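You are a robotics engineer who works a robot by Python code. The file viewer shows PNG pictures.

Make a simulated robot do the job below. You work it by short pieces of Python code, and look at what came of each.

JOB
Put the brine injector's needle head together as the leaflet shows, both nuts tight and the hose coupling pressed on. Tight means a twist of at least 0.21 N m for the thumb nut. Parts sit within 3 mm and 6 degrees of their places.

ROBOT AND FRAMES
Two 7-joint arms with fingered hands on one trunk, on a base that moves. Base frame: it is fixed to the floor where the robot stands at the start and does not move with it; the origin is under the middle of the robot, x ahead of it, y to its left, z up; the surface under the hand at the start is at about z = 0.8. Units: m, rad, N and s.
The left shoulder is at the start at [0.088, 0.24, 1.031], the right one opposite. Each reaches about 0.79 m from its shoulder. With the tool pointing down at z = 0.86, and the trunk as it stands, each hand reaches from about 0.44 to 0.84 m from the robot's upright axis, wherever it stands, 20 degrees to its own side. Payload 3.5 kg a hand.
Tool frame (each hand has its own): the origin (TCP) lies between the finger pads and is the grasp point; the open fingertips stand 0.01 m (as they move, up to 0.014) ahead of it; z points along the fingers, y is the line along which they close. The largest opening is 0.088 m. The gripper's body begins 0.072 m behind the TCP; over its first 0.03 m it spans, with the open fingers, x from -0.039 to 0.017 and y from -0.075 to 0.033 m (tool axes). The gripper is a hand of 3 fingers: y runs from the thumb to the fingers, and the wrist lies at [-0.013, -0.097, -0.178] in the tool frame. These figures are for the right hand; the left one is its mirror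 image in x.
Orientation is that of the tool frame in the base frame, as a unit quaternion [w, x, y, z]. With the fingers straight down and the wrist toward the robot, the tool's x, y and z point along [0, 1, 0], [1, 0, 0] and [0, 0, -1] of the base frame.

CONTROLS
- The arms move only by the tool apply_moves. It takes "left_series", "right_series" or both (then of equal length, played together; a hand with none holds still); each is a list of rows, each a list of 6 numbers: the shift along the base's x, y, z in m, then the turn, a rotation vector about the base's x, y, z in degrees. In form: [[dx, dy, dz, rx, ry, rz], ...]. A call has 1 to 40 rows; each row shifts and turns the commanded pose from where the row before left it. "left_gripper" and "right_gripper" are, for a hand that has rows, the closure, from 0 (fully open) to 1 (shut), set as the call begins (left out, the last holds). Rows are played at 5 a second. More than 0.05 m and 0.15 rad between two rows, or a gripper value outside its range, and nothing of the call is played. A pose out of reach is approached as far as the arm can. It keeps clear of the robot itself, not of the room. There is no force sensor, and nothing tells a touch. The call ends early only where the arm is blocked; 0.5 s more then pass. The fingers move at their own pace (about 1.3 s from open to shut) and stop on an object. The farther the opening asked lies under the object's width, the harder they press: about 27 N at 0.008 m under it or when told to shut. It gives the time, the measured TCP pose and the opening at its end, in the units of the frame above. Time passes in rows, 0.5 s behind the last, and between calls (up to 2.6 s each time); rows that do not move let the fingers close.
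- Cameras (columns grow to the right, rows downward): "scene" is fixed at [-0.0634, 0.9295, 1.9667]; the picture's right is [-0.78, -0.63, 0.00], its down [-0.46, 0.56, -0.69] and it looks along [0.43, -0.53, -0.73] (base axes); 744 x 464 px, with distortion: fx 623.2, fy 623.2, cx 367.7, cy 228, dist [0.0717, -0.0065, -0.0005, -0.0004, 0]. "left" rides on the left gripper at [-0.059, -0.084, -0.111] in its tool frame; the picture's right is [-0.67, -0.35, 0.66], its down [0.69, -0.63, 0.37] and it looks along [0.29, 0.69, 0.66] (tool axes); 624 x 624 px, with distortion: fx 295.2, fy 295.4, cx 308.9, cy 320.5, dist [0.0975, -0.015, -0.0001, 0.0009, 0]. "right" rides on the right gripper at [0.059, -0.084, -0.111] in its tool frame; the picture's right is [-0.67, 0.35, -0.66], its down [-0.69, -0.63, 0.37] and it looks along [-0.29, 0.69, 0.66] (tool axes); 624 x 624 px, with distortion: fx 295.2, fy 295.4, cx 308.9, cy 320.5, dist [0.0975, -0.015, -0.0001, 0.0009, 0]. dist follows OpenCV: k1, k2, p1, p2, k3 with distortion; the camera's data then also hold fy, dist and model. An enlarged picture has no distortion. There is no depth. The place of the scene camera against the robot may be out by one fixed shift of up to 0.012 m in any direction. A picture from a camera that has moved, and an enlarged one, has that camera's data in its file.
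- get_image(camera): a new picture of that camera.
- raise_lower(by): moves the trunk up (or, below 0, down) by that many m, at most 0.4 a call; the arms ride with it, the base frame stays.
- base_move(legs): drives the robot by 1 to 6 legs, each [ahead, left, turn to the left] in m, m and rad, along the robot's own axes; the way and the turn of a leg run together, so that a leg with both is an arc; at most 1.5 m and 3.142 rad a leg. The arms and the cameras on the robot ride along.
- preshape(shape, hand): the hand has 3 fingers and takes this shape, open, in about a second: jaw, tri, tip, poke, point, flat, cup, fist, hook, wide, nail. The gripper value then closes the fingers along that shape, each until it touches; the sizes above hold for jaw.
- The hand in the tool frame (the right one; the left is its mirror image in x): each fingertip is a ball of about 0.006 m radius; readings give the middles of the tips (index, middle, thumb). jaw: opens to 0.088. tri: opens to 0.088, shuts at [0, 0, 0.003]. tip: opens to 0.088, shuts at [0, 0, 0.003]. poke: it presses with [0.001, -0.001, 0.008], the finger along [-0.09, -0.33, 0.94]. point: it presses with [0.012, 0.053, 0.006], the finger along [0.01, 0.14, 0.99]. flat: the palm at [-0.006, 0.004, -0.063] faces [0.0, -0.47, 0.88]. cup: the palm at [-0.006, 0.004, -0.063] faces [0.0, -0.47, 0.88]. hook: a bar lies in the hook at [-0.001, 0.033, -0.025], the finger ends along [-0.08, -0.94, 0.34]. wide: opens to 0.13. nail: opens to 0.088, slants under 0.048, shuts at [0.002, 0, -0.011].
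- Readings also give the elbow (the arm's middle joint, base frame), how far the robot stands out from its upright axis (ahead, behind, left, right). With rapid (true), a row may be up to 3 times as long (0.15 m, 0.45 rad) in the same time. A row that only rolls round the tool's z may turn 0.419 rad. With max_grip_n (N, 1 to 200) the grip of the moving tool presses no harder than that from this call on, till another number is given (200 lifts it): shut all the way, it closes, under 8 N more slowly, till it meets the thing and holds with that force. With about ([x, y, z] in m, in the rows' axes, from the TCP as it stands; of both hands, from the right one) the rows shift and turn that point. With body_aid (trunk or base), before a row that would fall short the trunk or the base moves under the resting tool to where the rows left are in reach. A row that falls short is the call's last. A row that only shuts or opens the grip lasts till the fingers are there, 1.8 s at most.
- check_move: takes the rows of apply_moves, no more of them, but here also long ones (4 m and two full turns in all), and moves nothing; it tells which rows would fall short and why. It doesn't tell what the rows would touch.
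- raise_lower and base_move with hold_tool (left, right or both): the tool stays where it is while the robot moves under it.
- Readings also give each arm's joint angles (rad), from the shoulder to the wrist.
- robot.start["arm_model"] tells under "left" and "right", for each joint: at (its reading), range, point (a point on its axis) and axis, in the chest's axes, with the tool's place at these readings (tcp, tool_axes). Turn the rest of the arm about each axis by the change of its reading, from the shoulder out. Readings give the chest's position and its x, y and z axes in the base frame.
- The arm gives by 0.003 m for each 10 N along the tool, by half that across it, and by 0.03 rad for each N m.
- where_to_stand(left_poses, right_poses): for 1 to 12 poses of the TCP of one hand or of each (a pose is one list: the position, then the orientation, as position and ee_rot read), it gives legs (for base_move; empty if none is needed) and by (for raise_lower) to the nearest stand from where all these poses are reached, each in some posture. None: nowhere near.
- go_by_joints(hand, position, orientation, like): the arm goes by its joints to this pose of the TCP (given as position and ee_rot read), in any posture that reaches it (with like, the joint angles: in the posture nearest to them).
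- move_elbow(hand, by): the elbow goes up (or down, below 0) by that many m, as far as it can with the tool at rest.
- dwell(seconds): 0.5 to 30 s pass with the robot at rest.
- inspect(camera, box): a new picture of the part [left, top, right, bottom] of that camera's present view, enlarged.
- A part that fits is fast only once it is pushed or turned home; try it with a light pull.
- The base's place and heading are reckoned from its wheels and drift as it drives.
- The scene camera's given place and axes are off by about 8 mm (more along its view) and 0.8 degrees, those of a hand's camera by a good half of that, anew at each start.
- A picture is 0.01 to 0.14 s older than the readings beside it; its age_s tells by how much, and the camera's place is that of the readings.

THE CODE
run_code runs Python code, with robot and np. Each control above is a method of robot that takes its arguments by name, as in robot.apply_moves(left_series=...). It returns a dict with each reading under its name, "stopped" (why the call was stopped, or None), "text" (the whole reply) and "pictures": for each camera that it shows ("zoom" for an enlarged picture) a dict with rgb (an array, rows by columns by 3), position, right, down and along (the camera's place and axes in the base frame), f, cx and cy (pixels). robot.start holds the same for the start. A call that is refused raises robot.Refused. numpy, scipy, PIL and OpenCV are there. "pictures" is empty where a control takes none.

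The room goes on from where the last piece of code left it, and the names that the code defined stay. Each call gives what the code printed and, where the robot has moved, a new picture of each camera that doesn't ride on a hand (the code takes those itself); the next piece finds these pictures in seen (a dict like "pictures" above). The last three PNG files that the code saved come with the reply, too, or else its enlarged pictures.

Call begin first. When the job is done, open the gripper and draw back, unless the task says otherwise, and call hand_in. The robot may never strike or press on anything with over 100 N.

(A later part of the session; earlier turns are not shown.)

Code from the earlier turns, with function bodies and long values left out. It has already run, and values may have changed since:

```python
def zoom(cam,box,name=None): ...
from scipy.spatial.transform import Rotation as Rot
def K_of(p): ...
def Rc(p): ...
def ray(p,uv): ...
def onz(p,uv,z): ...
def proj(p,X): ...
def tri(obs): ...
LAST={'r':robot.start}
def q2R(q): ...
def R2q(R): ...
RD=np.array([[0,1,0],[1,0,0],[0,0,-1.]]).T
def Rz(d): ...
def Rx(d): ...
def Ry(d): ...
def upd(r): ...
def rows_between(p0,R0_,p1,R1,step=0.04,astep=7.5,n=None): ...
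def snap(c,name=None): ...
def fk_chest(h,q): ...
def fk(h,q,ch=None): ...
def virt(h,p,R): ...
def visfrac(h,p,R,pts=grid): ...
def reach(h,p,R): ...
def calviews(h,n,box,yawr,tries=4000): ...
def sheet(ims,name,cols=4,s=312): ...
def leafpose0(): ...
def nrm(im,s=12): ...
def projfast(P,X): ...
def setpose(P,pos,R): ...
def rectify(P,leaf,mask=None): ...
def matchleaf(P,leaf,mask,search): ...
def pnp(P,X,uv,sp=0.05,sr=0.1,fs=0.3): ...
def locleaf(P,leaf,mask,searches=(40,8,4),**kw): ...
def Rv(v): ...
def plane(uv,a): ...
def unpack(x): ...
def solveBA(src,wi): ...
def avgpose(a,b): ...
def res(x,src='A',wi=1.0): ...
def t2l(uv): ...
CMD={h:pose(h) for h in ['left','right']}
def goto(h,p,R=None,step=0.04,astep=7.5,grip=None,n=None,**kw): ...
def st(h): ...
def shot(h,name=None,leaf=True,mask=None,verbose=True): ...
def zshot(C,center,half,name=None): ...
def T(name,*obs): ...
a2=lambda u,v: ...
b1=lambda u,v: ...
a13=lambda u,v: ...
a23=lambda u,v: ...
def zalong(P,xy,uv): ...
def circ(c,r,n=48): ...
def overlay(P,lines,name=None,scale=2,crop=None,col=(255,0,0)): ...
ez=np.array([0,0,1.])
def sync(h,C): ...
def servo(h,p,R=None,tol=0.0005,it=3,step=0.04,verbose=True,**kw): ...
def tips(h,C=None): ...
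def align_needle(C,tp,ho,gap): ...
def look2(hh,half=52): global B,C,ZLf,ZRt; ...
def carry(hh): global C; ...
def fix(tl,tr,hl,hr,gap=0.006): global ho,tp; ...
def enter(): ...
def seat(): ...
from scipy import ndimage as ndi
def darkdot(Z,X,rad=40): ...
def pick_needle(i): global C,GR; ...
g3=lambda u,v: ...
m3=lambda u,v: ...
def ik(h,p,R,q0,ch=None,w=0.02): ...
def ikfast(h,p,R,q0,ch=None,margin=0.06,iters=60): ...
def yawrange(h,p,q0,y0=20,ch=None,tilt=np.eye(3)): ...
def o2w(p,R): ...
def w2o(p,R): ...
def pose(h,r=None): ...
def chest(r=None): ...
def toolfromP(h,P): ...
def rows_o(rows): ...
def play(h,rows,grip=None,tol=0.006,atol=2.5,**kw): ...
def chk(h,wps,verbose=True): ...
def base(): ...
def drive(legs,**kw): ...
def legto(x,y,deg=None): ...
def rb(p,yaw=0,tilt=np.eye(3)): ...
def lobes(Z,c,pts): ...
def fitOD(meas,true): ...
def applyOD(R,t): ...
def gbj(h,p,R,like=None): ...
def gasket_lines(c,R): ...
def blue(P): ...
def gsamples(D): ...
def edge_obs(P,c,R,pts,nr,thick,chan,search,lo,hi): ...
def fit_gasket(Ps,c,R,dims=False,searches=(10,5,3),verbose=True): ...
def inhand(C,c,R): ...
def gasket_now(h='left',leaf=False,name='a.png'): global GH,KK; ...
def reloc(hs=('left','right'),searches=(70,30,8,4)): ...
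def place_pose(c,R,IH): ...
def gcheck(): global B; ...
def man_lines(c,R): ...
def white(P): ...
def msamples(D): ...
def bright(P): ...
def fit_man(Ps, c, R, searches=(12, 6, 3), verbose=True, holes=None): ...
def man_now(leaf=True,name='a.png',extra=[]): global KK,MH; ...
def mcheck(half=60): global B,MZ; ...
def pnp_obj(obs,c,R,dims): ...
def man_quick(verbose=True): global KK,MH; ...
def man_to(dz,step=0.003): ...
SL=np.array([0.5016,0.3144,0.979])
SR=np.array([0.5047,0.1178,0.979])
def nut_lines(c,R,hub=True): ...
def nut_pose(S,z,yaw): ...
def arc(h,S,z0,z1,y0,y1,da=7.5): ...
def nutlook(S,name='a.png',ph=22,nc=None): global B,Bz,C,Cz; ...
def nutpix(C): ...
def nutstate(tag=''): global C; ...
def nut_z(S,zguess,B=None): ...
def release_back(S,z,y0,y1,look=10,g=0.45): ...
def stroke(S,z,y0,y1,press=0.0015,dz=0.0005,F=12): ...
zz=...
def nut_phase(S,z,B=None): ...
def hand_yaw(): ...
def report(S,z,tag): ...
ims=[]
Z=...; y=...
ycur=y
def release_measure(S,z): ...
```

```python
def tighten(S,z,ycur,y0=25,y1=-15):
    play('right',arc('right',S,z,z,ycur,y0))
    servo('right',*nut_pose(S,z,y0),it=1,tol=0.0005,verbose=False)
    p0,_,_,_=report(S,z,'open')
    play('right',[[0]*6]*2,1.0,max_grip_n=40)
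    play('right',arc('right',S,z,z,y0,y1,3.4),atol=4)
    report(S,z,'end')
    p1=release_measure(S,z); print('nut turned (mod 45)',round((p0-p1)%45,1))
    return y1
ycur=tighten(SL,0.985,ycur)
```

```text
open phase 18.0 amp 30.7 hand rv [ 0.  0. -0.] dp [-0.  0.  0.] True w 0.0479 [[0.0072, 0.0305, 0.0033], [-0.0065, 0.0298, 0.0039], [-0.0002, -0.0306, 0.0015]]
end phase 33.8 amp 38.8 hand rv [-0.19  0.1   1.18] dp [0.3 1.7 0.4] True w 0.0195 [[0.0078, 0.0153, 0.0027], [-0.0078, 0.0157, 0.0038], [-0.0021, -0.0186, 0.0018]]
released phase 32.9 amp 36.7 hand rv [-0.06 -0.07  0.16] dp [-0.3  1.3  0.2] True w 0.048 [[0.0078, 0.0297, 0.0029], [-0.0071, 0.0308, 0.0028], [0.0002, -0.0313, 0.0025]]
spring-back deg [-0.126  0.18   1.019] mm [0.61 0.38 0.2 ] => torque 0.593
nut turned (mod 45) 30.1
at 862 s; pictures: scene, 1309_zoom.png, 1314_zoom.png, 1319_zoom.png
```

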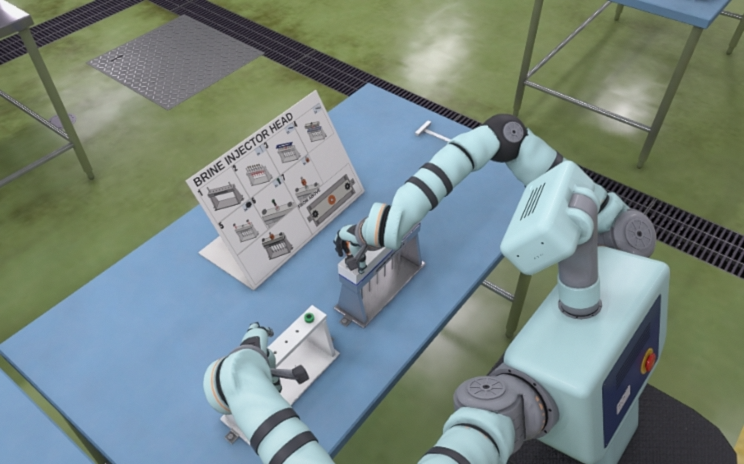

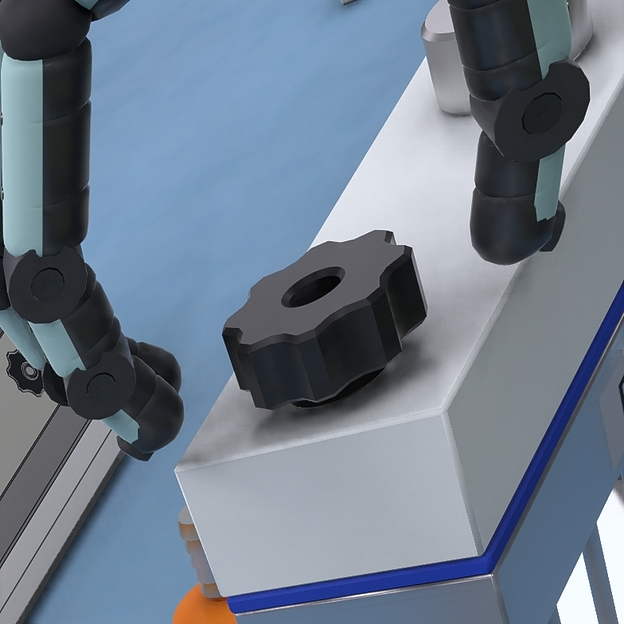

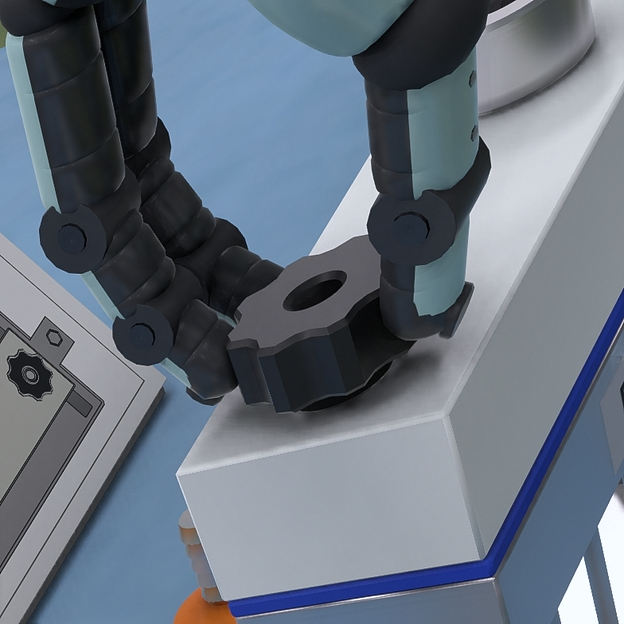

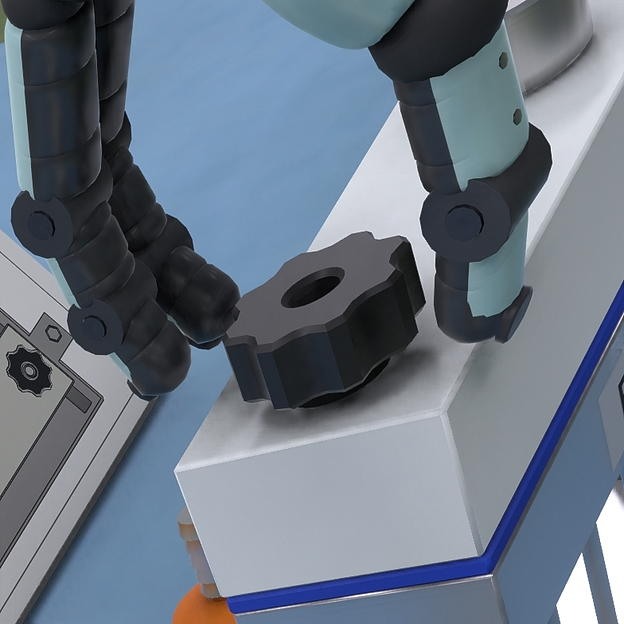

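```python
goto('right',CMD['right'][0]+[0,0,0.06],step=0.02)
goto('right',*nut_pose(SR,1.04,25))
CMD['left']=pose('left')
pL,RL=[0.42,0.40,1.035],Rz(-38)@Rx(-15)@Ry(-8)@RD
goto('left',pL,RL); st('left')
servo('right',*nut_pose(SR,1.005,25),it=0,step=0.015)
goto('right',*nut_pose(SR,0.985,25),step=0.007)
ycur=tighten(SR,0.985,25)
```

```text
left p [0.4201 0.399  1.0378] rv [-16.78  -3.09 -36.38] meas-cmd mm [ 0.1 -1.   2.8] [ 0.12 -0.4   0.35] w 0.082 q [1.508, 1.742, -0.716, 2.25, 2.272, -1.1, 0.754]
  servo True [-0.95 -0.73 -0.11] [ 0.2  -0.11  0.25]
open phase 18.0 amp 39.4 hand rv [0. 0. 0.] dp [ 0. -0.  0.] True w 0.0481 [[0.0078, 0.0297, 0.0029], [-0.0071, 0.0308, 0.0028], [0.0002, -0.0313, 0.0025]]
end phase 26.6 amp 33.3 hand rv [ 0.01  0.1  -0.11] dp [0.4 2.7 1. ] True w 0.0165 [[0.0059, 0.0142, 0.0031], [-0.0087, 0.0157, 0.0034], [-0.004, -0.018, 0.0025]]
released phase 25.7 amp 47.9 hand rv [-0.02  0.38 -0.32] dp [0.7 0.5 1.3] True w 0.0494 [[0.0071, 0.0301, 0.0033], [-0.0076, 0.0299, 0.003], [0.0001, -0.0305, 0.0026]]
spring-back deg [ 0.036 -0.276  0.207] mm [-0.3   2.17 -0.24] => torque 0.121
nut turned (mod 45) 37.3
at 875 s; pictures: scene, 1332_zoom.png, 1337_zoom.png, 1342_zoom.png
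```

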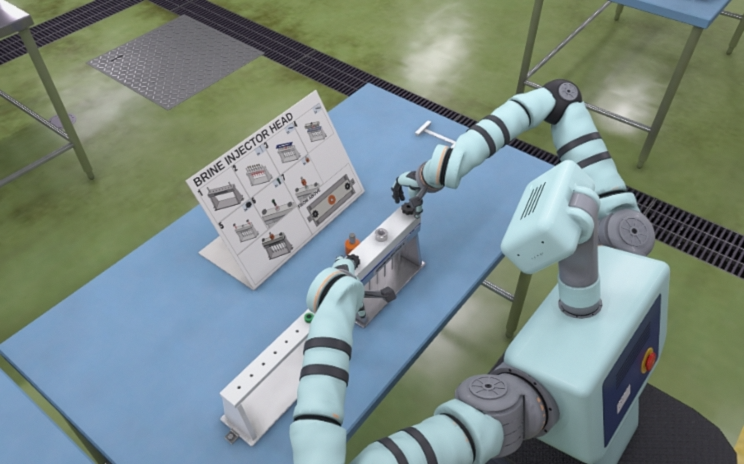

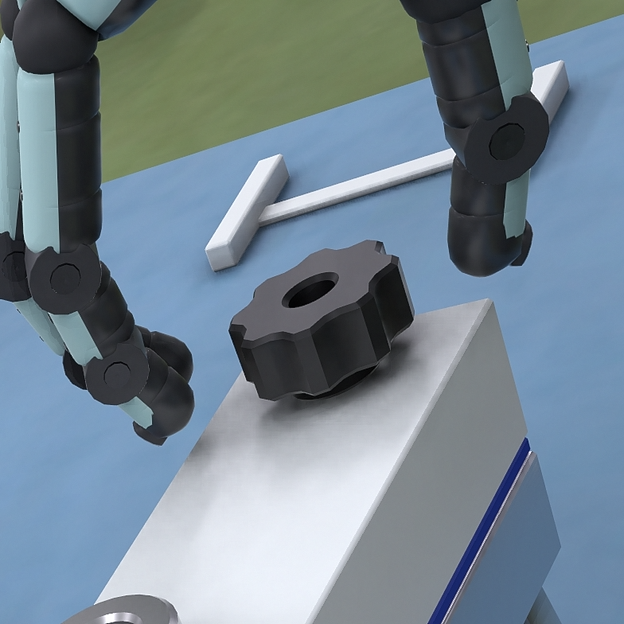

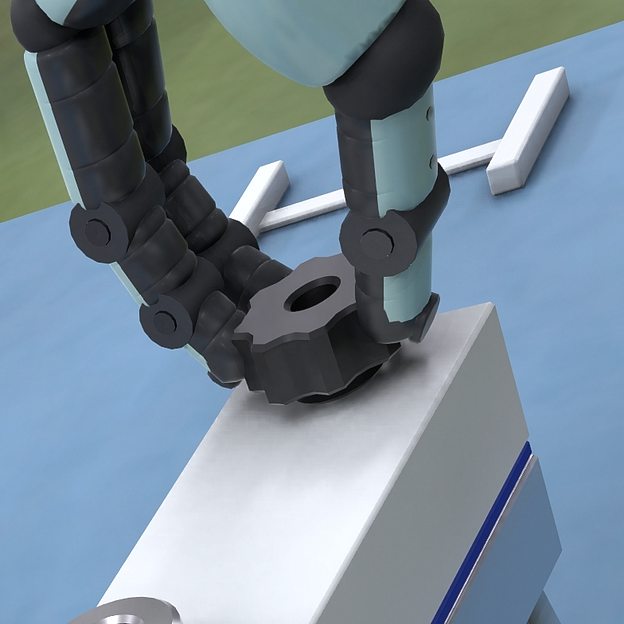

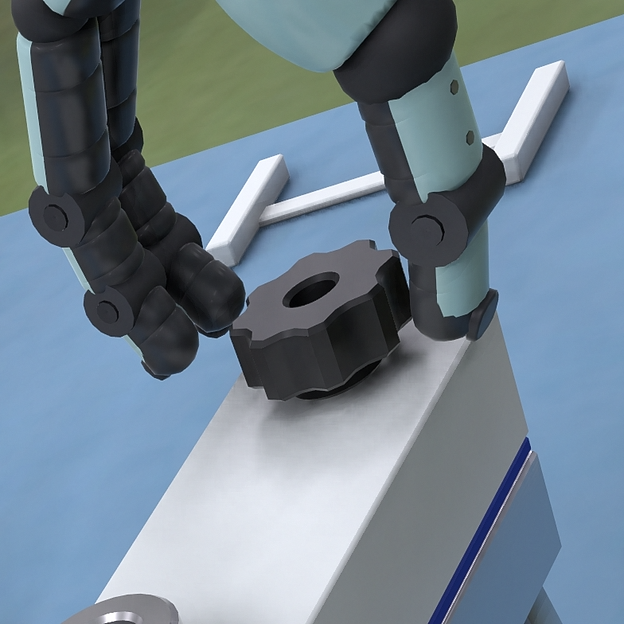

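```python
ycur=tighten(SR,0.985,ycur)
```

```text
open phase 25.9 amp 47.8 hand rv [ 0. -0. -0.] dp [-0.  0. -0.] True w 0.0495 [[0.0071, 0.0301, 0.0033], [-0.0076, 0.0299, 0.003], [0.0001, -0.0305, 0.0026]]
end phase 41.8 amp 32.0 hand rv [-0.3  -0.03  0.43] dp [-0.2  1.7 -0.1] True w 0.0202 [[0.0068, 0.0156, 0.0022], [-0.0079, 0.0159, 0.0026], [-0.0032, -0.0195, 0.0024]]
released phase 40.3 amp 40.1 hand rv [-0.31  0.03 -0.06] dp [-0.4  1.2  0.8] True w 0.0492 [[0.0074, 0.0308, 0.003], [-0.0071, 0.0304, 0.003], [-0.0006, -0.0305, 0.0022]]
spring-back deg [ 0.015 -0.054  0.485] mm [ 0.2   0.51 -0.88] => torque 0.282
nut turned (mod 45) 30.6
at 884 s; pictures: scene, 1351_zoom.png, 1356_zoom.png, 1361_zoom.png
```

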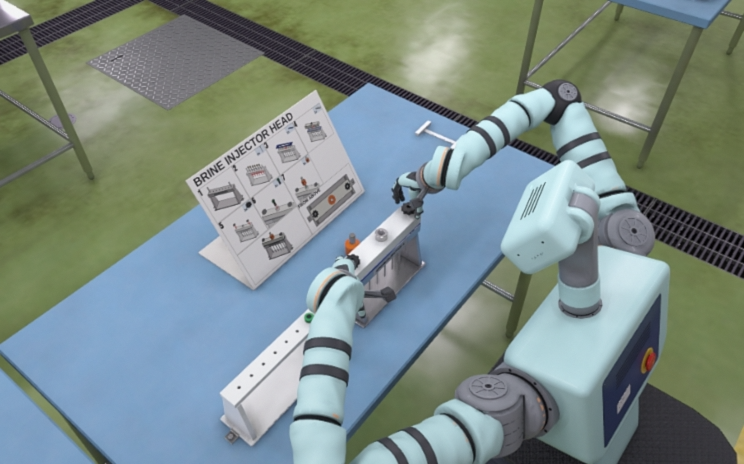

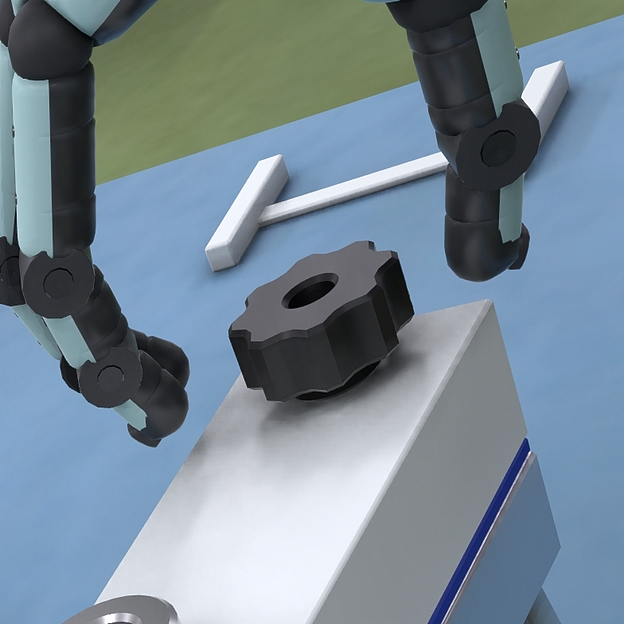

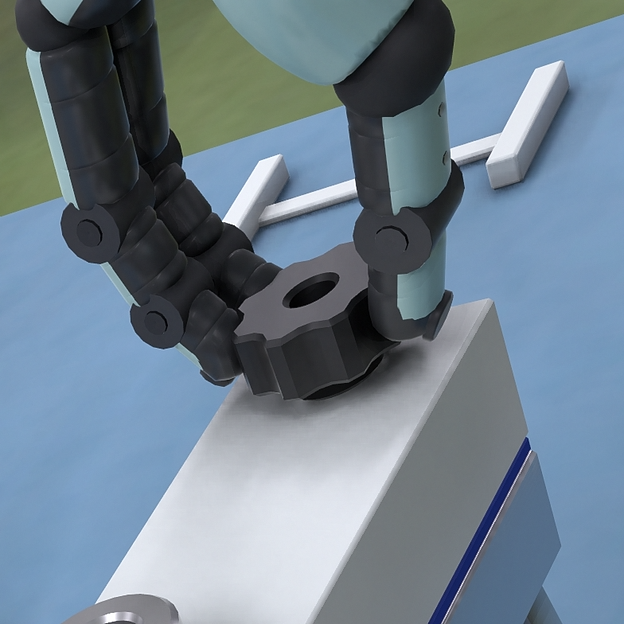

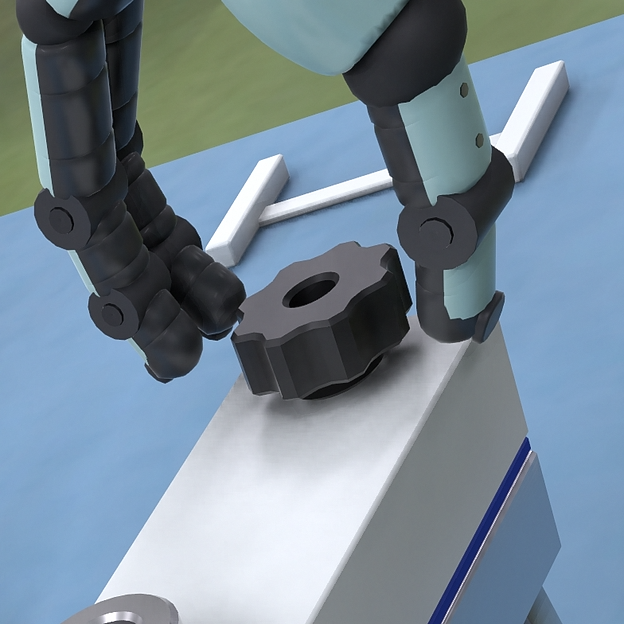

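```python
for k in range(4):
    ycur=tighten(SR,0.985,ycur,y0=20,y1=4)
```

```text
open phase 40.4 amp 35.6 hand rv [ 0. -0.  0.] dp [ 0. -0. -0.] True w 0.0493 [[0.0065, 0.03, 0.0034], [-0.0071, 0.0304, 0.003], [-0.0006, -0.0305, 0.0022]]
end phase 36.0 amp 26.2 hand rv [ 0.29 -0.11  0.14] dp [-0.6  1.4  0.1] True w 0.0182 [[0.0085, 0.0152, 0.0037], [-0.0096, 0.0176, 0.0034], [-0.0038, -0.0189, 0.0015]]
released phase 35.3 amp 46.5 hand rv [ 0.23 -0.03 -0.11] dp [-0.3 -0.1 -0.1] True w 0.0489 [[0.0085, 0.031, 0.0037], [-0.008, 0.03, 0.0026], [0.0002, -0.0314, 0.0024]]
spring-back deg [ 0.059 -0.073  0.25 ] mm [-0.33  1.45  0.27] => torque 0.145
nut turned (mod 45) 5.0
open phase 35.3 amp 43.5 hand rv [ 0. -0. -0.] dp [-0.  0. -0.] True w 0.0489 [[0.0085, 0.031, 0.0037], [-0.008, 0.03, 0.0026], [0.0002, -0.0314, 0.0024]]
end phase 34.8 amp 34.6 hand rv [0.25 0.04 0.13] dp [-0.5  2.9 -0.5] True w 0.0197 [[0.0086, 0.0141, 0.0042], [-0.0053, 0.0171, 0.0035], [-0.0058, -0.0197, 0.0031]]
released phase 32.6 amp 45.1 hand rv [ 0.18  0.12 -0.16] dp [-0.1  1.   0.3] True w 0.0478 [[0.0078, 0.0302, 0.0033], [-0.007, 0.0304, 0.003], [-0.0004, -0.0313, 0.0014]]
spring-back deg [ 0.066 -0.08   0.286] mm [-0.34  1.92 -0.8 ] => torque 0.166
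nut turned (mod 45) 2.7
open phase 32.7 amp 41.3 hand rv [-0.  0. -0.] dp [-0.  0.  0.] True w 0.0476 [[0.0078, 0.0302, 0.0033], [-0.007, 0.0304, 0.003], [-0.0004, -0.0313, 0.0014]]
end phase 32.5 amp 32.3 hand rv [ 0.21 -0.03  0.14] dp [-0.6  1.6 -0.2] True w 0.0202 [[0.0104, 0.0137, 0.0027], [-0.006, 0.0175, 0.0028], [-0.0043, -0.0186, 0.001]]
released phase 32.3 amp 45.6 hand rv [ 0.14  0.01 -0.04] dp [ 0.2 -0.1  0.2] True w 0.0504 [[0.0078, 0.0297, 0.0033], [-0.007, 0.03, 0.0035], [0.0004, -0.0314, 0.0035]]
spring-back deg [ 0.069 -0.04   0.183] mm [-0.79  1.69 -0.43] => torque 0.107
nut turned (mod 45) 0.4
open phase 32.1 amp 42.9 hand rv [-0.  0.  0.] dp [ 0. -0.  0.] True w 0.0504 [[0.0078, 0.0297, 0.0033], [-0.007, 0.03, 0.0035], [0.0004, -0.0314, 0.0035]]
end phase 32.4 amp 30.8 hand rv [0.27 0.18 0.24] dp [-0.6  1.7 -0.6] True w 0.0184 [[0.0089, 0.0153, 0.0034], [-0.0078, 0.0173, 0.0033], [-0.0047, -0.0193, 0.0027]]
released phase 31.6 amp 46.0 hand rv [0.2  0.23 0.04] dp [-0.4  0.5  0.8] True w 0.0478 [[0.0072, 0.0303, 0.0031], [-0.0072, 0.03, 0.0037], [-0.0001, -0.0307, 0.0018]]
spring-back deg [ 0.072 -0.053  0.2  ] mm [-0.24  1.14 -1.36] => torque 0.116
nut turned (mod 45) 0.5
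at 911 s; pictures: scene, 1422_zoom.png, 1427_zoom.png, 1432_zoom.png
```

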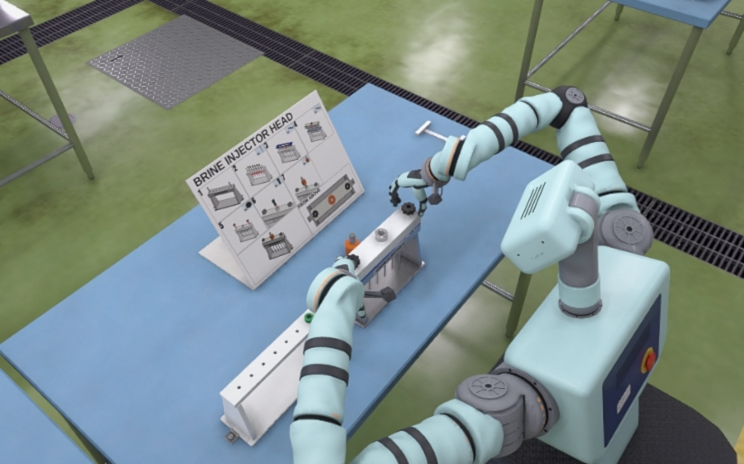

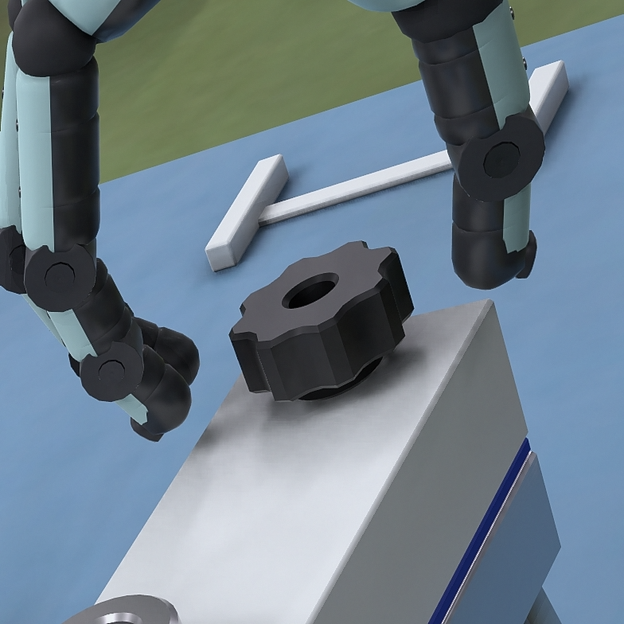

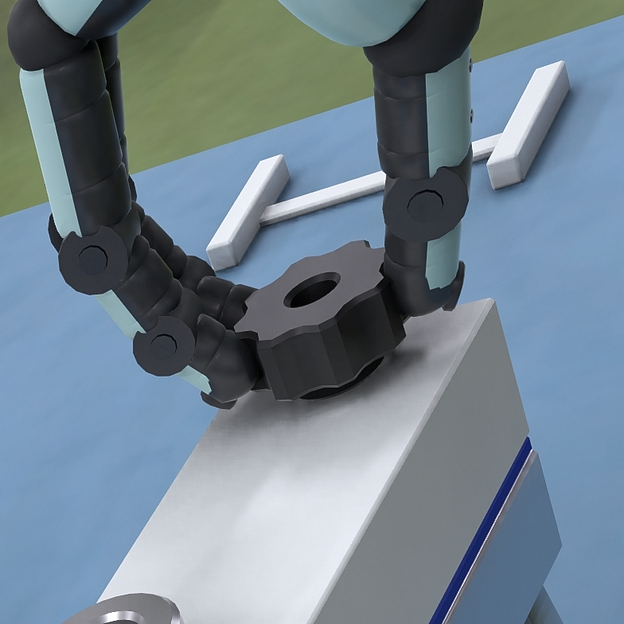

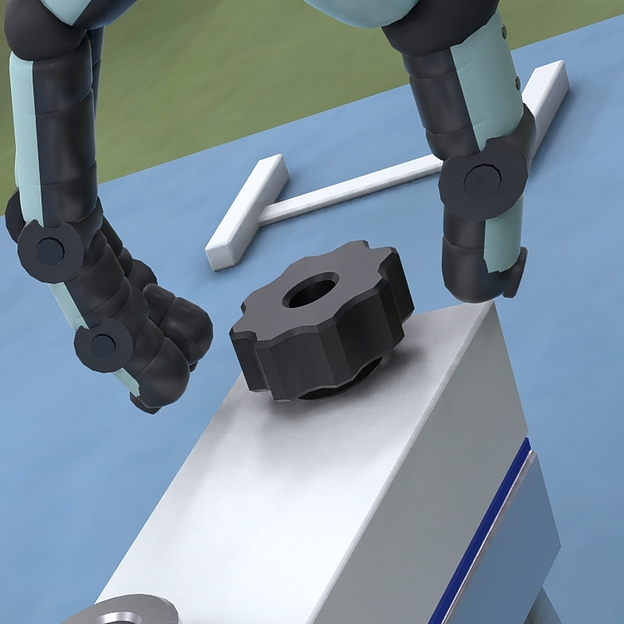

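```python
def tighten2(S,z,ycur,ys=(35,10,0,-8,-15)):
    play('right',arc('right',S,z,z,ycur,20))
    servo('right',*nut_pose(S,z,20),it=1,tol=0.0005,verbose=False)
    p0,_,_,_=report(S,z,'open')
    play('right',arc('right',S,z,z,20,ys[0]))
    play('right',[[0]*6]*2,1.0,max_grip_n=60)
    for a,b in zip(ys[:-1],ys[1:]):
        play('right',arc('right',S,z,z,a,b,3.4),atol=4); ph,rv,Z,C=report(S,z,str(b))
        if rv[2]>1.3: break
    p1=release_measure(S,z); print('nut turned (mod 45)',round((p0-p1)%45,1))
    return b
ycur=tighten2(SR,0.985,ycur)
```

```text
open phase 31.7 amp 44.0 hand rv [-0.  0. -0.] dp [0. 0. 0.] True w 0.0483 [[0.0072, 0.0303, 0.0031], [-0.0072, 0.03, 0.0037], [-0.0001, -0.0307, 0.0018]]
10 phase 24.2 amp 31.7 hand rv [ 0.06 -0.2   0.49] dp [ 0.1 -0.9  0.1] True w 0.0187 [[0.0096, 0.016, 0.0033], [-0.0072, 0.0165, 0.0031], [-0.0033, -0.0179, 0.0022]]
0 phase 14.8 amp 31.7 hand rv [-0.11 -0.27  0.65] dp [ 0.  -1.2  0.1] True w 0.0187 [[0.0096, 0.016, 0.0033], [-0.0072, 0.0165, 0.0031], [-0.0033, -0.0179, 0.0022]]
-8 phase 6.8 amp 52.2 hand rv [-0.14 -0.15  0.66] dp [-0.5 -1.4  0.5] True w 0.0184 [[0.0096, 0.016, 0.0033], [-0.0072, 0.0165, 0.0031], [-0.002, -0.0189, 0.0016]]
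-15 phase 44.3 amp 42.1 hand rv [-0.15 -0.13  0.61] dp [-0.9 -1.6  0.6] True w 0.0184 [[0.0096, 0.016, 0.0033], [-0.0072, 0.0165, 0.0031], [-0.0012, -0.0194, 0.0017]]
released phase 0.0 amp 38.3 hand rv [-0.15 -0.07 -0.03] dp [-0.4  1.6  0.5] True w 0.0488 [[0.0082, 0.0302, 0.0037], [-0.0069, 0.0313, 0.0047], [-0.0003, -0.0305, 0.0022]]
spring-back deg [ 0.004 -0.06   0.635] mm [-0.49 -3.23  0.1 ] => torque 0.37
nut turned (mod 45) 31.7
at 921 s; pictures: scene, 1455_zoom.png, 1459_zoom.png, 1464_zoom.png
```

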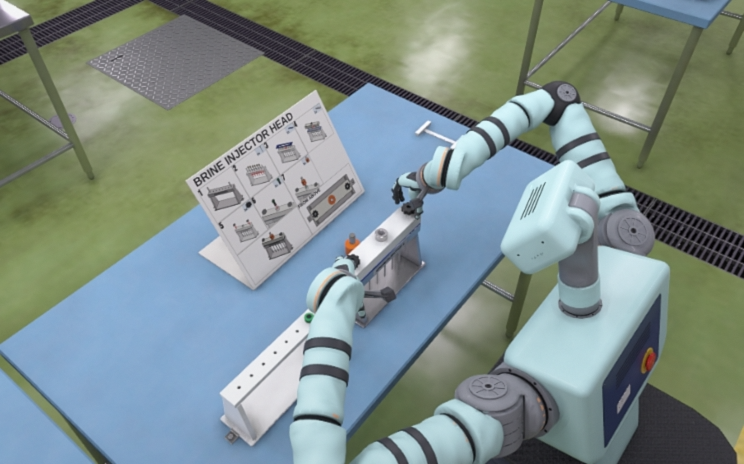

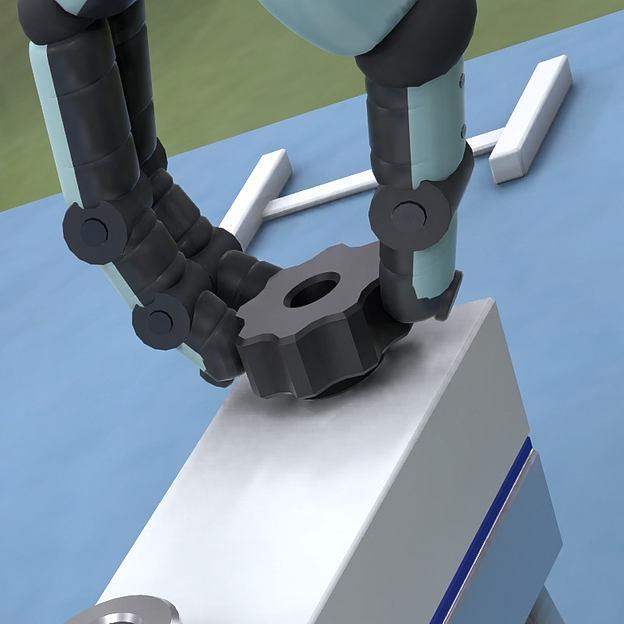

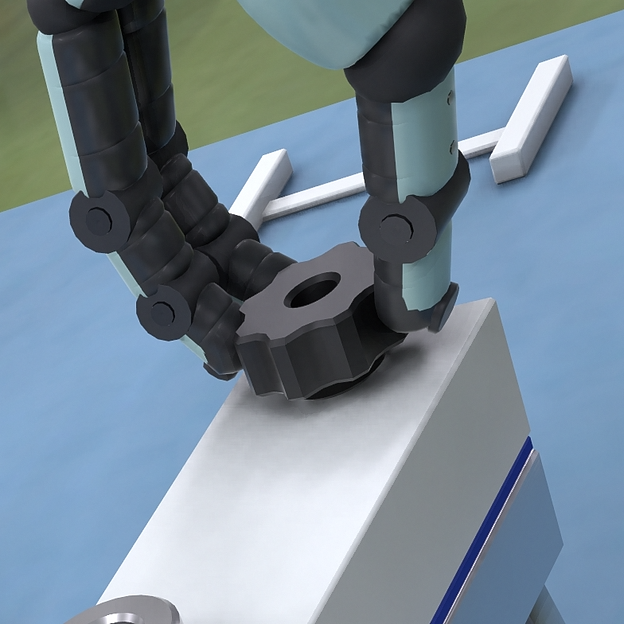

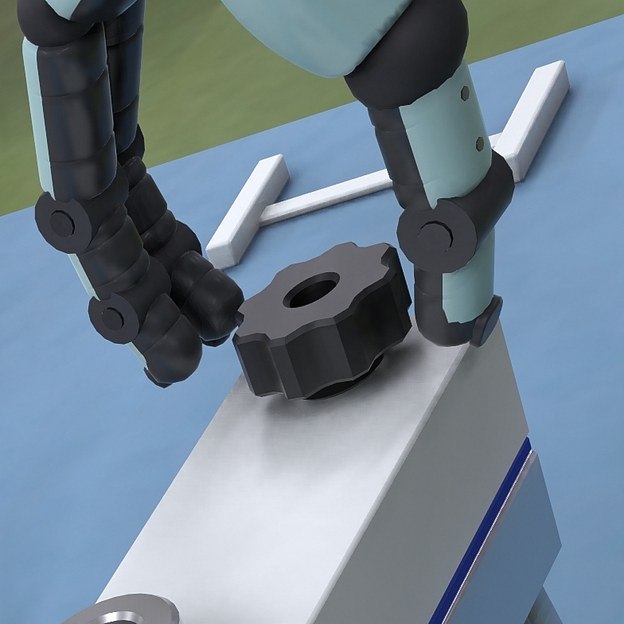

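```python
goto('right',CMD['right'][0]+[0,0,0.06],step=0.02)
CMD['left']=pose('left')
pL,RL=[0.435,0.59,1.04],Rz(-35)@Rx(-11)@Ry(-8)@RD
goto('left',pL,RL); st('left')
goto('right',*nut_pose(SL,1.04,20))
servo('right',*nut_pose(SL,1.005,20),it=0,step=0.015)
goto('right',*nut_pose(SL,0.985,20),step=0.007)
ycur=tighten2(SL,0.985,20,ys=(30,12,4,-3,-10))
```

```text
left p [0.4333 0.59   1.0406] rv [-12.81  -4.01 -34.41] meas-cmd mm [-1.7  0.   0.6] [ 0.34  0.22 -0.36] w 0.082 q [1.435, 2.117, -0.969, 1.89, 2.813, -1.19, -0.094]
  servo True [ 0.57  1.12 -0.51] [ 0.14 -0.01  0.08]
open phase 32.3 amp 27.5 hand rv [-0.  0.  0.] dp [-0. -0.  0.] True w 0.0488 [[0.0067, 0.0299, 0.0047], [-0.0069, 0.0313, 0.0047], [-0.0003, -0.0305, 0.0022]]
12 phase 31.6 amp 28.4 hand rv [-0.2   0.05  0.15] dp [-0.6  2.2 -0.1] True w 0.0195 [[0.0078, 0.0159, 0.0033], [-0.0082, 0.0172, 0.0036], [-0.005, -0.0193, 0.0022]]
4 phase 22.3 amp 22.6 hand rv [-0.51 -0.08  0.22] dp [-0.2  1.8 -0.2] True w 0.0195 [[0.0078, 0.0159, 0.0033], [-0.0082, 0.0172, 0.0036], [-0.002, -0.0192, 0.0019]]
-3 phase 14.4 amp 21.2 hand rv [-0.28 -0.15  0.42] dp [-0.2  1.4 -0.1] True w 0.0194 [[0.0083, 0.0155, 0.0025], [-0.0082, 0.0172, 0.0036], [-0.002, -0.0185, 0.002]]
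-10 phase 8.6 amp 27.2 hand rv [-0.36  0.01  0.64] dp [0.1 0.5 0.4] True w 0.0204 [[0.0061, 0.0179, 0.0026], [-0.0081, 0.0161, 0.0028], [-0.0007, -0.0195, 0.0023]]
released phase 9.8 amp 26.6 hand rv [-0.35  0.07 -0.16] dp [-0.2  0.7 -0. ] True w 0.048 [[0.0072, 0.0297, 0.0038], [-0.008, 0.0315, 0.0036], [-0.0012, -0.0306, 0.002]]
spring-back deg [-0.01  -0.062  0.798] mm [ 0.31 -0.21  0.39] => torque 0.464
nut turned (mod 45) 22.5
at 939 s; pictures: scene, 1493_zoom.png, 1497_zoom.png, 1502_zoom.png
```

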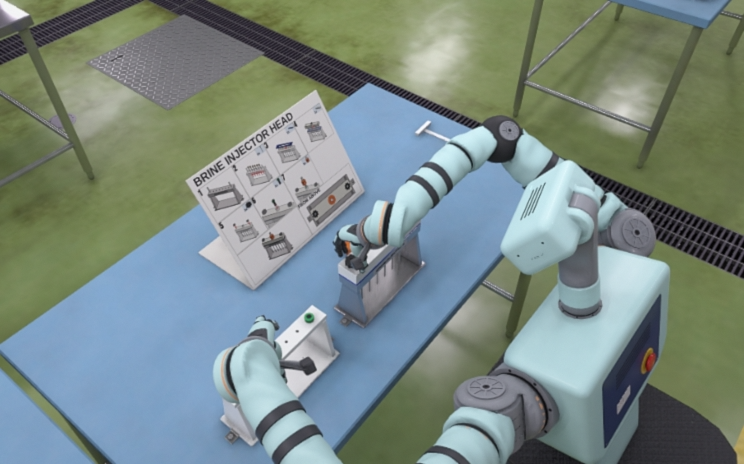

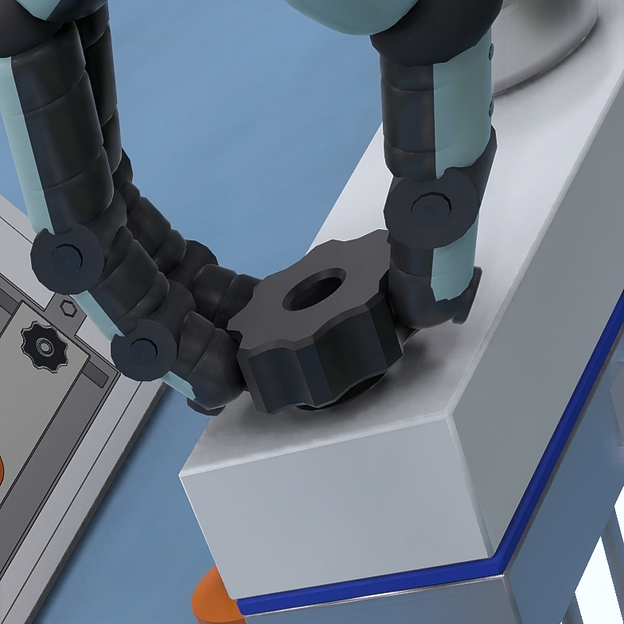

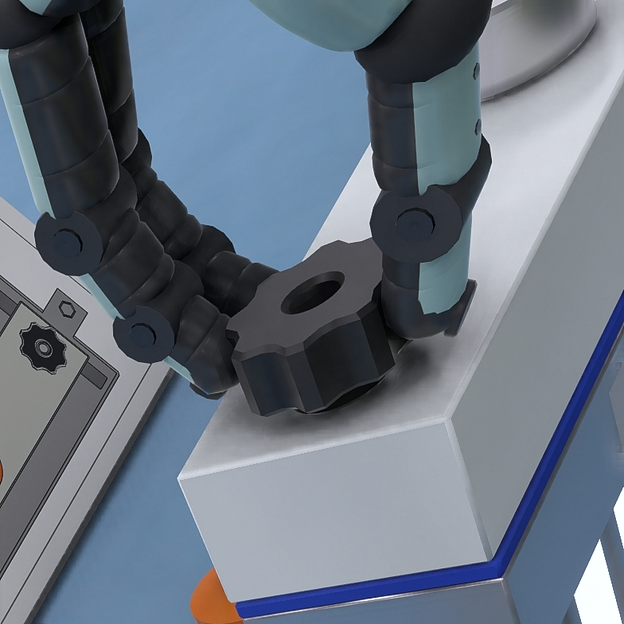

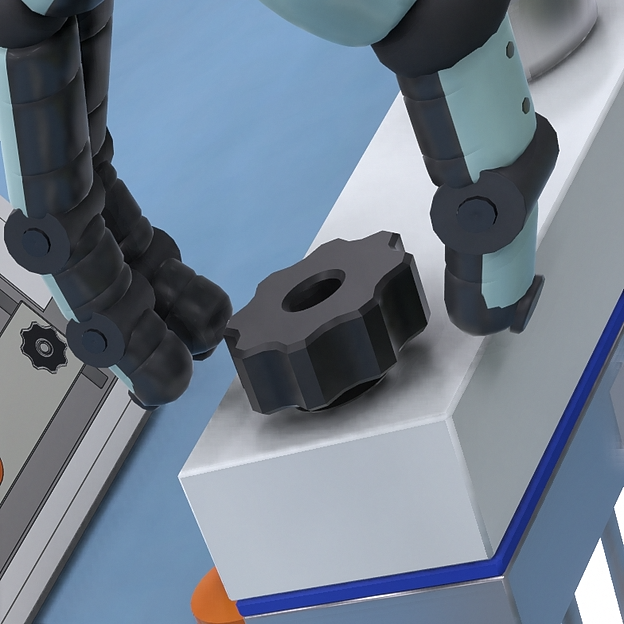

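```python
def release_measure(S,z):
    rv0,dp0,C0=hand_yaw(); B0=shot('left',verbose=False)
    play('right',[[0]*6]*2,0.45)
    ph,rv1,Z,C1=report(S,z,'released'); B1_=shot('left',verbose=False)
    d=Rot.from_matrix(Rc(C0)@Rc(C1).T).as_rotvec(degrees=True); db=Rot.from_matrix(Rc(B0)@Rc(B1_).T).as_rotvec(degrees=True)
    print('spring-back deg',d.round(3),'trunk',db.round(3),'mm',((C0['tool'][0]-C1['tool'][0])*1000).round(2),'=> torque',round(np.radians(d[2])/0.03,3),'net',round(np.radians(d[2]-db[2])/0.03,3))
    return ph
goto('right',CMD['right'][0]+[0,0,0.06],step=0.02)
goto('right',*nut_pose(SR,1.04,20))
CMD['left']=pose('left')
goto('left',[0.42,0.40,1.035],Rz(-38)@Rx(-15)@Ry(-8)@RD)
servo('right',*nut_pose(SR,1.005,20),it=0,step=0.015)
goto('right',*nut_pose(SR,0.985,20),step=0.007)
ycur=tighten2(SR,0.985,20,ys=(25,10,2,-5,-10))
```

```text
servo True [-0.49 -0.27  0.19] [-0.22 -0.22 -0.09]
open phase 0.6 amp 36.6 hand rv [ 0. -0.  0.] dp [-0. -0. -0.] True w 0.048 [[0.0072, 0.0297, 0.0038], [-0.008, 0.0315, 0.0036], [-0.0012, -0.0306, 0.002]]
10 phase 0.5 amp 32.3 hand rv [-0.17 -0.01  0.14] dp [-0.2  0.8 -0.1] True w 0.0179 [[0.008, 0.016, 0.0035], [-0.0088, 0.0164, 0.0031], [-0.0059, -0.0188, 0.0016]]
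2 phase 41.2 amp 32.0 hand rv [-0.17 -0.01  0.75] dp [-0.5  1.5  0.1] True w 0.0177 [[0.0077, 0.0144, 0.0044], [-0.0097, 0.0156, 0.004], [-0.0013, -0.0192, 0.0019]]
-5 phase 39.2 amp 15.7 hand rv [-0.2   0.12  0.68] dp [-0.4  1.3  0. ] True w 0.0175 [[0.0102, 0.0144, 0.0031], [-0.0081, 0.0153, 0.0038], [-0.0013, -0.0192, 0.0019]]
-10 phase 32.7 amp 35.4 hand rv [-0.31  0.2   0.7 ] dp [-0.5  1.5  0.1] True w 0.0174 [[0.0102, 0.0144, 0.0031], [-0.0081, 0.0153, 0.0038], [-0.0013, -0.0192, 0.0019]]
released phase 33.6 amp 34.5 hand rv [-0.27  0.21  0.08] dp [-0.8  0.8  0.6] True w 0.0483 [[0.008, 0.0296, 0.003], [-0.0074, 0.03, 0.0027], [-0.0008, -0.0312, 0.0033]]
spring-back deg [-0.032 -0.003  0.619] trunk [-0.02   0.025 -0.01 ] mm [ 0.28  0.65 -0.46] => torque 0.36 net 0.366
nut turned (mod 45) 12.0
at 954 s; pictures: scene, 1529_zoom.png, 1533_zoom.png, 1539_zoom.png
```

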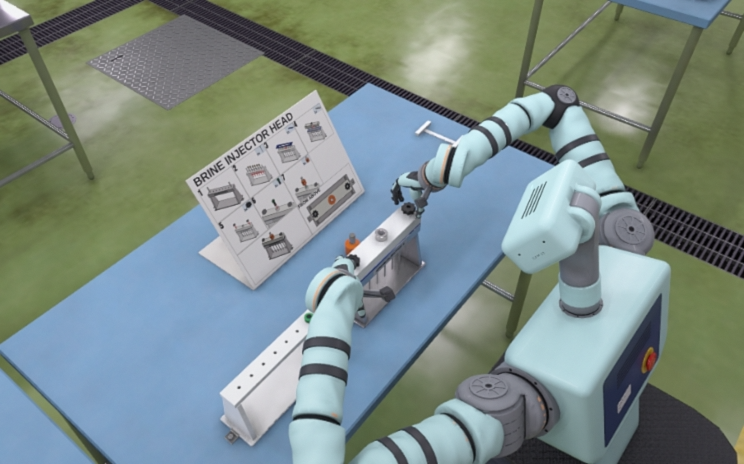

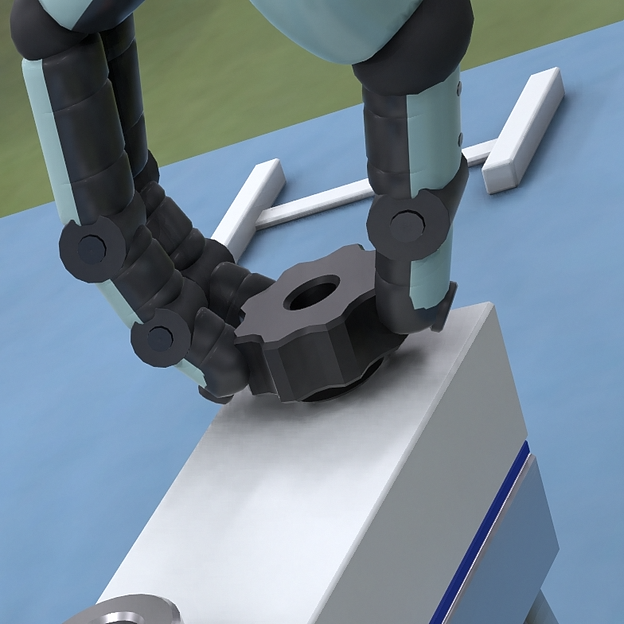

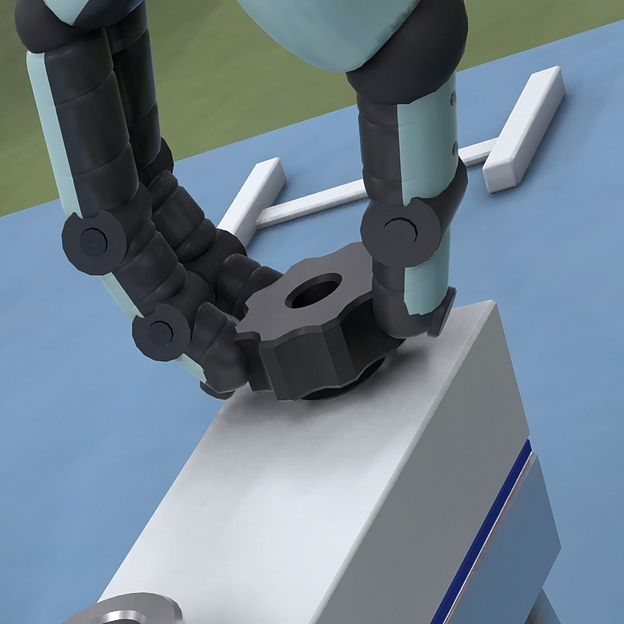

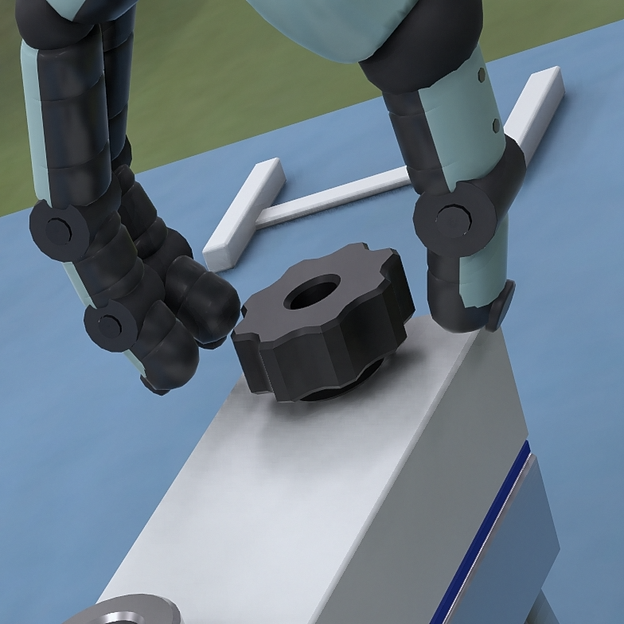

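```python
goto('right',CMD['right'][0]+[0,0,0.07],step=0.02,grip=0)
pR,RR=[0.44,-0.03,1.06],Rz(38)@Rx(15)@Ry(-5)@RD
if chk('right',[(pR,RR)]): goto('right',pR,RR); st('right')
CMD['left']=pose('left')
PORT=np.array([0.5035,0.2168,0.982])
chk('left',[([0.50,0.25,1.07],RD),([0.503,0.217,0.99],RD)])
goto('left',[0.50,0.27,1.08],RD); st('left')
K1=shot('left'); K1z=zshot(K1,PORT,52); B=shot('right'); Bz=zshot(B,PORT,52)
G0=np.array([0.4992,0.4555,0.937])
goto('left',[0.46,0.50,1.03],RD,grip=0.5); K2=shot('left'); K2z=zshot(K2,G0-0.01*ez,60)
K3=servo('left',G0+[0,0,0.035],RD,it=0,step=0.02); K3z=zshot(K3,G0,60)
sheet([K1z['rgb'],Bz['rgb'],K2z['rgb'],K3z['rgb']],'a.png',2,624)
```

```text
every row is in reach
right fingertips at the last pose, as now bent (base frame): [[0.496, 0.001, 1.063], [0.505, -0.009, 1.06], [0.418, -0.058, 1.055]]
right p [ 0.4398 -0.0306  1.0589] rv [15.55  0.23 36.88] meas-cmd mm [-0.2 -0.6 -1.1] [-0.51 -0.09 -0.23] w 0.085 q [1.721, 1.854, -0.97, 2.025, 2.578, -1.265, 0.452]
every row is in reach
left fingertips at the last pose, as now bent (base frame): [[0.588, 0.2, 0.988], [0.59, 0.215, 0.986], [0.49, 0.215, 0.989]]
left p [0.4996 0.2709 1.0799] rv [ 0.07  0.25 -0.19] meas-cmd mm [-0.4  0.9 -0.1] [ 0.07  0.25 -0.19] w 0.082 q [2.262, 0.963, -1.267, 1.827, 2.119, -1.946, 1.998]
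 leaf 127 0.05 vis-meas [-0.46 -1.44 -0.37] vis-cmd [-0.98 -0.11 -1.22] [ 0.12  0.21 -0.14]
 leaf 103 0.07 vis-meas [-0.31 -0.64 -0.76] vis-cmd [-1.32 -0.13 -1.16] [-0.34 -0.18 -0.36]
 leaf 76 0.03 vis-meas [-0.52 -1.24  0.21] vis-cmd [-1.11  0.94 -0.35] [-0.09 -0.   -0.29]
  servo True [-0.42  1.38 -1.22] [ 0.07  0.13 -0.21]
at 964 s; pictures: scene, a.png
```

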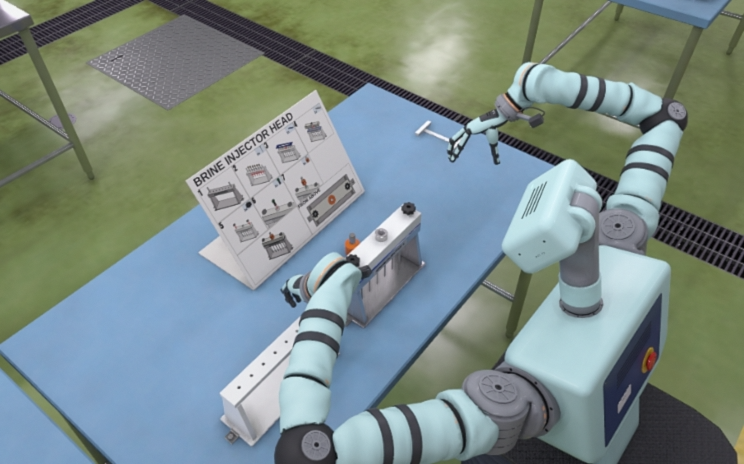

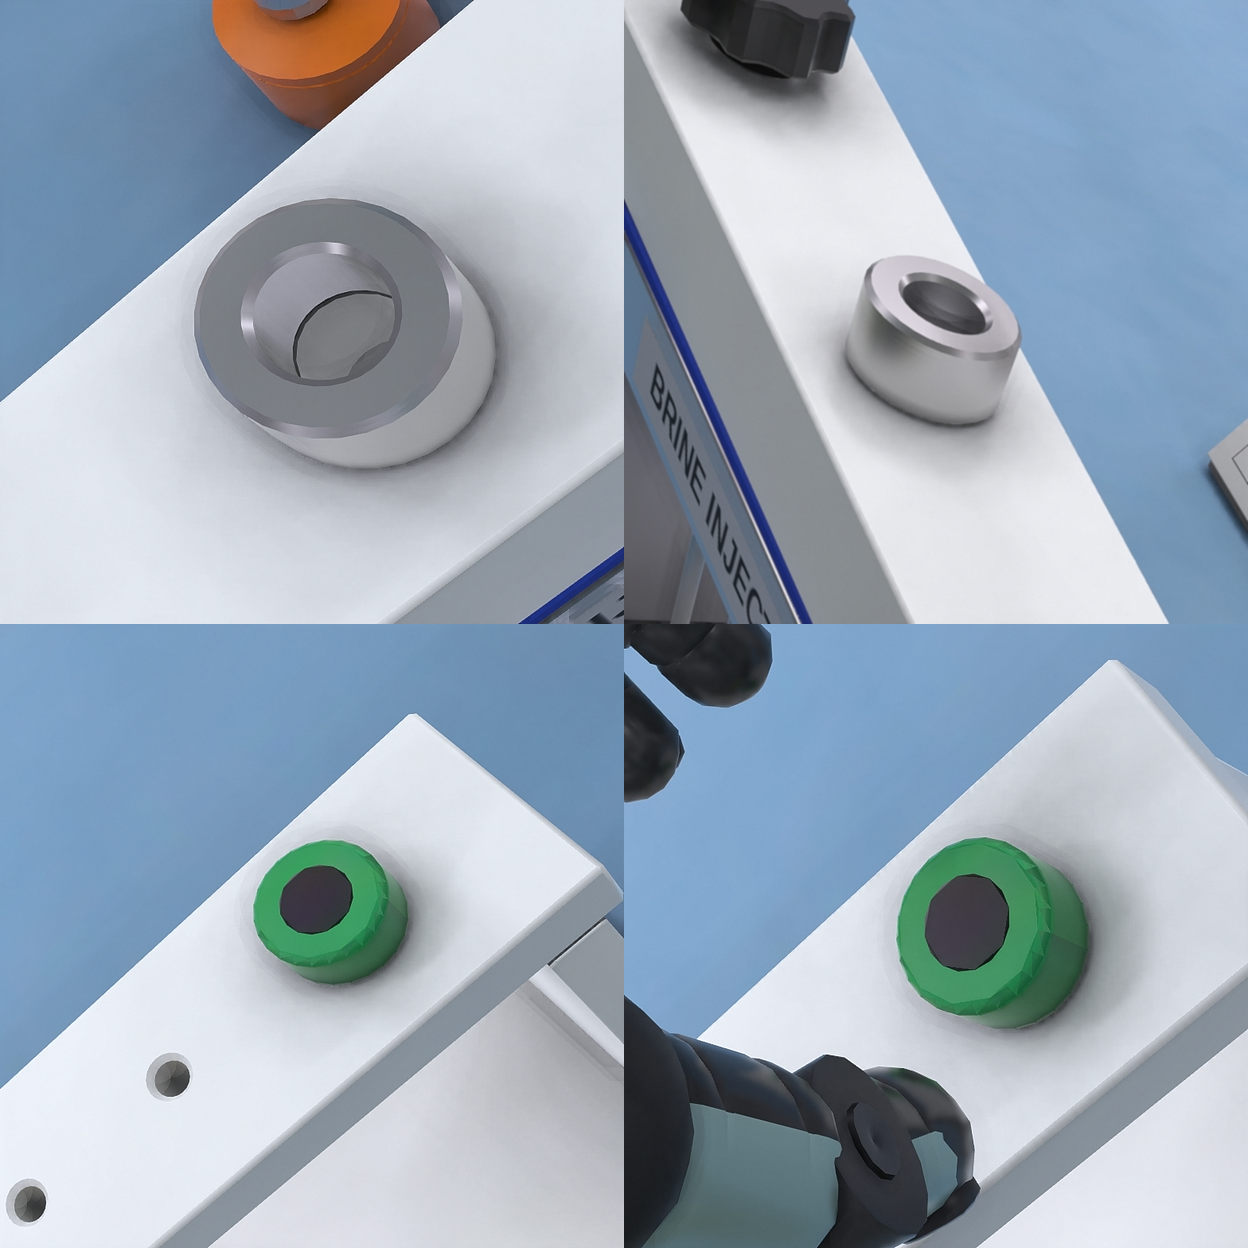

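```python
PORT=T('port',(K1z,(321,314)),(Bz,(945-624,303)))
print('port radii',np.linalg.norm(onz(K1z,(402,312),PORT[2])-PORT),np.linalg.norm(onz(K1z,(461,312),PORT[2]-0.001)-PORT))
G0=T('strainer',(K2z,(316,899-624)),(K3z,(967-624,922-624)),a23(428.5,758.5))
print(T('strainer2',(K2z,(316,899-624)),(K3z,(967-624,922-624))))
print('rack hole',onz(K2z,(169,1076-624),0.9275))
sheet([overlay(K2z,[circ(G0,0.010),circ(G0-0.010*ez,0.010)],scale=1),overlay(K3z,[circ(G0,0.010),circ(G0-0.010*ez,0.010)],scale=1),overlay(K1z,[circ(PORT,0.0085),circ(PORT,0.014),circ(PORT-0.015*ez,0.014)],scale=1)],'a.png',3,624)
```

```text
port [0.5035 0.2167 0.9832] [0.59 0.59]
port radii 0.008521186981453934 0.014002911370210157
strainer [0.4992 0.4517 0.9365] [0.11 0.13 0.21]
strainer2 [0.4992 0.4516 0.9367] [0.04 0.04]
[0.4992 0.4516 0.9367]
rack hole [0.4983 0.4865 0.9275]
at 964 s; pictures: a.png
```

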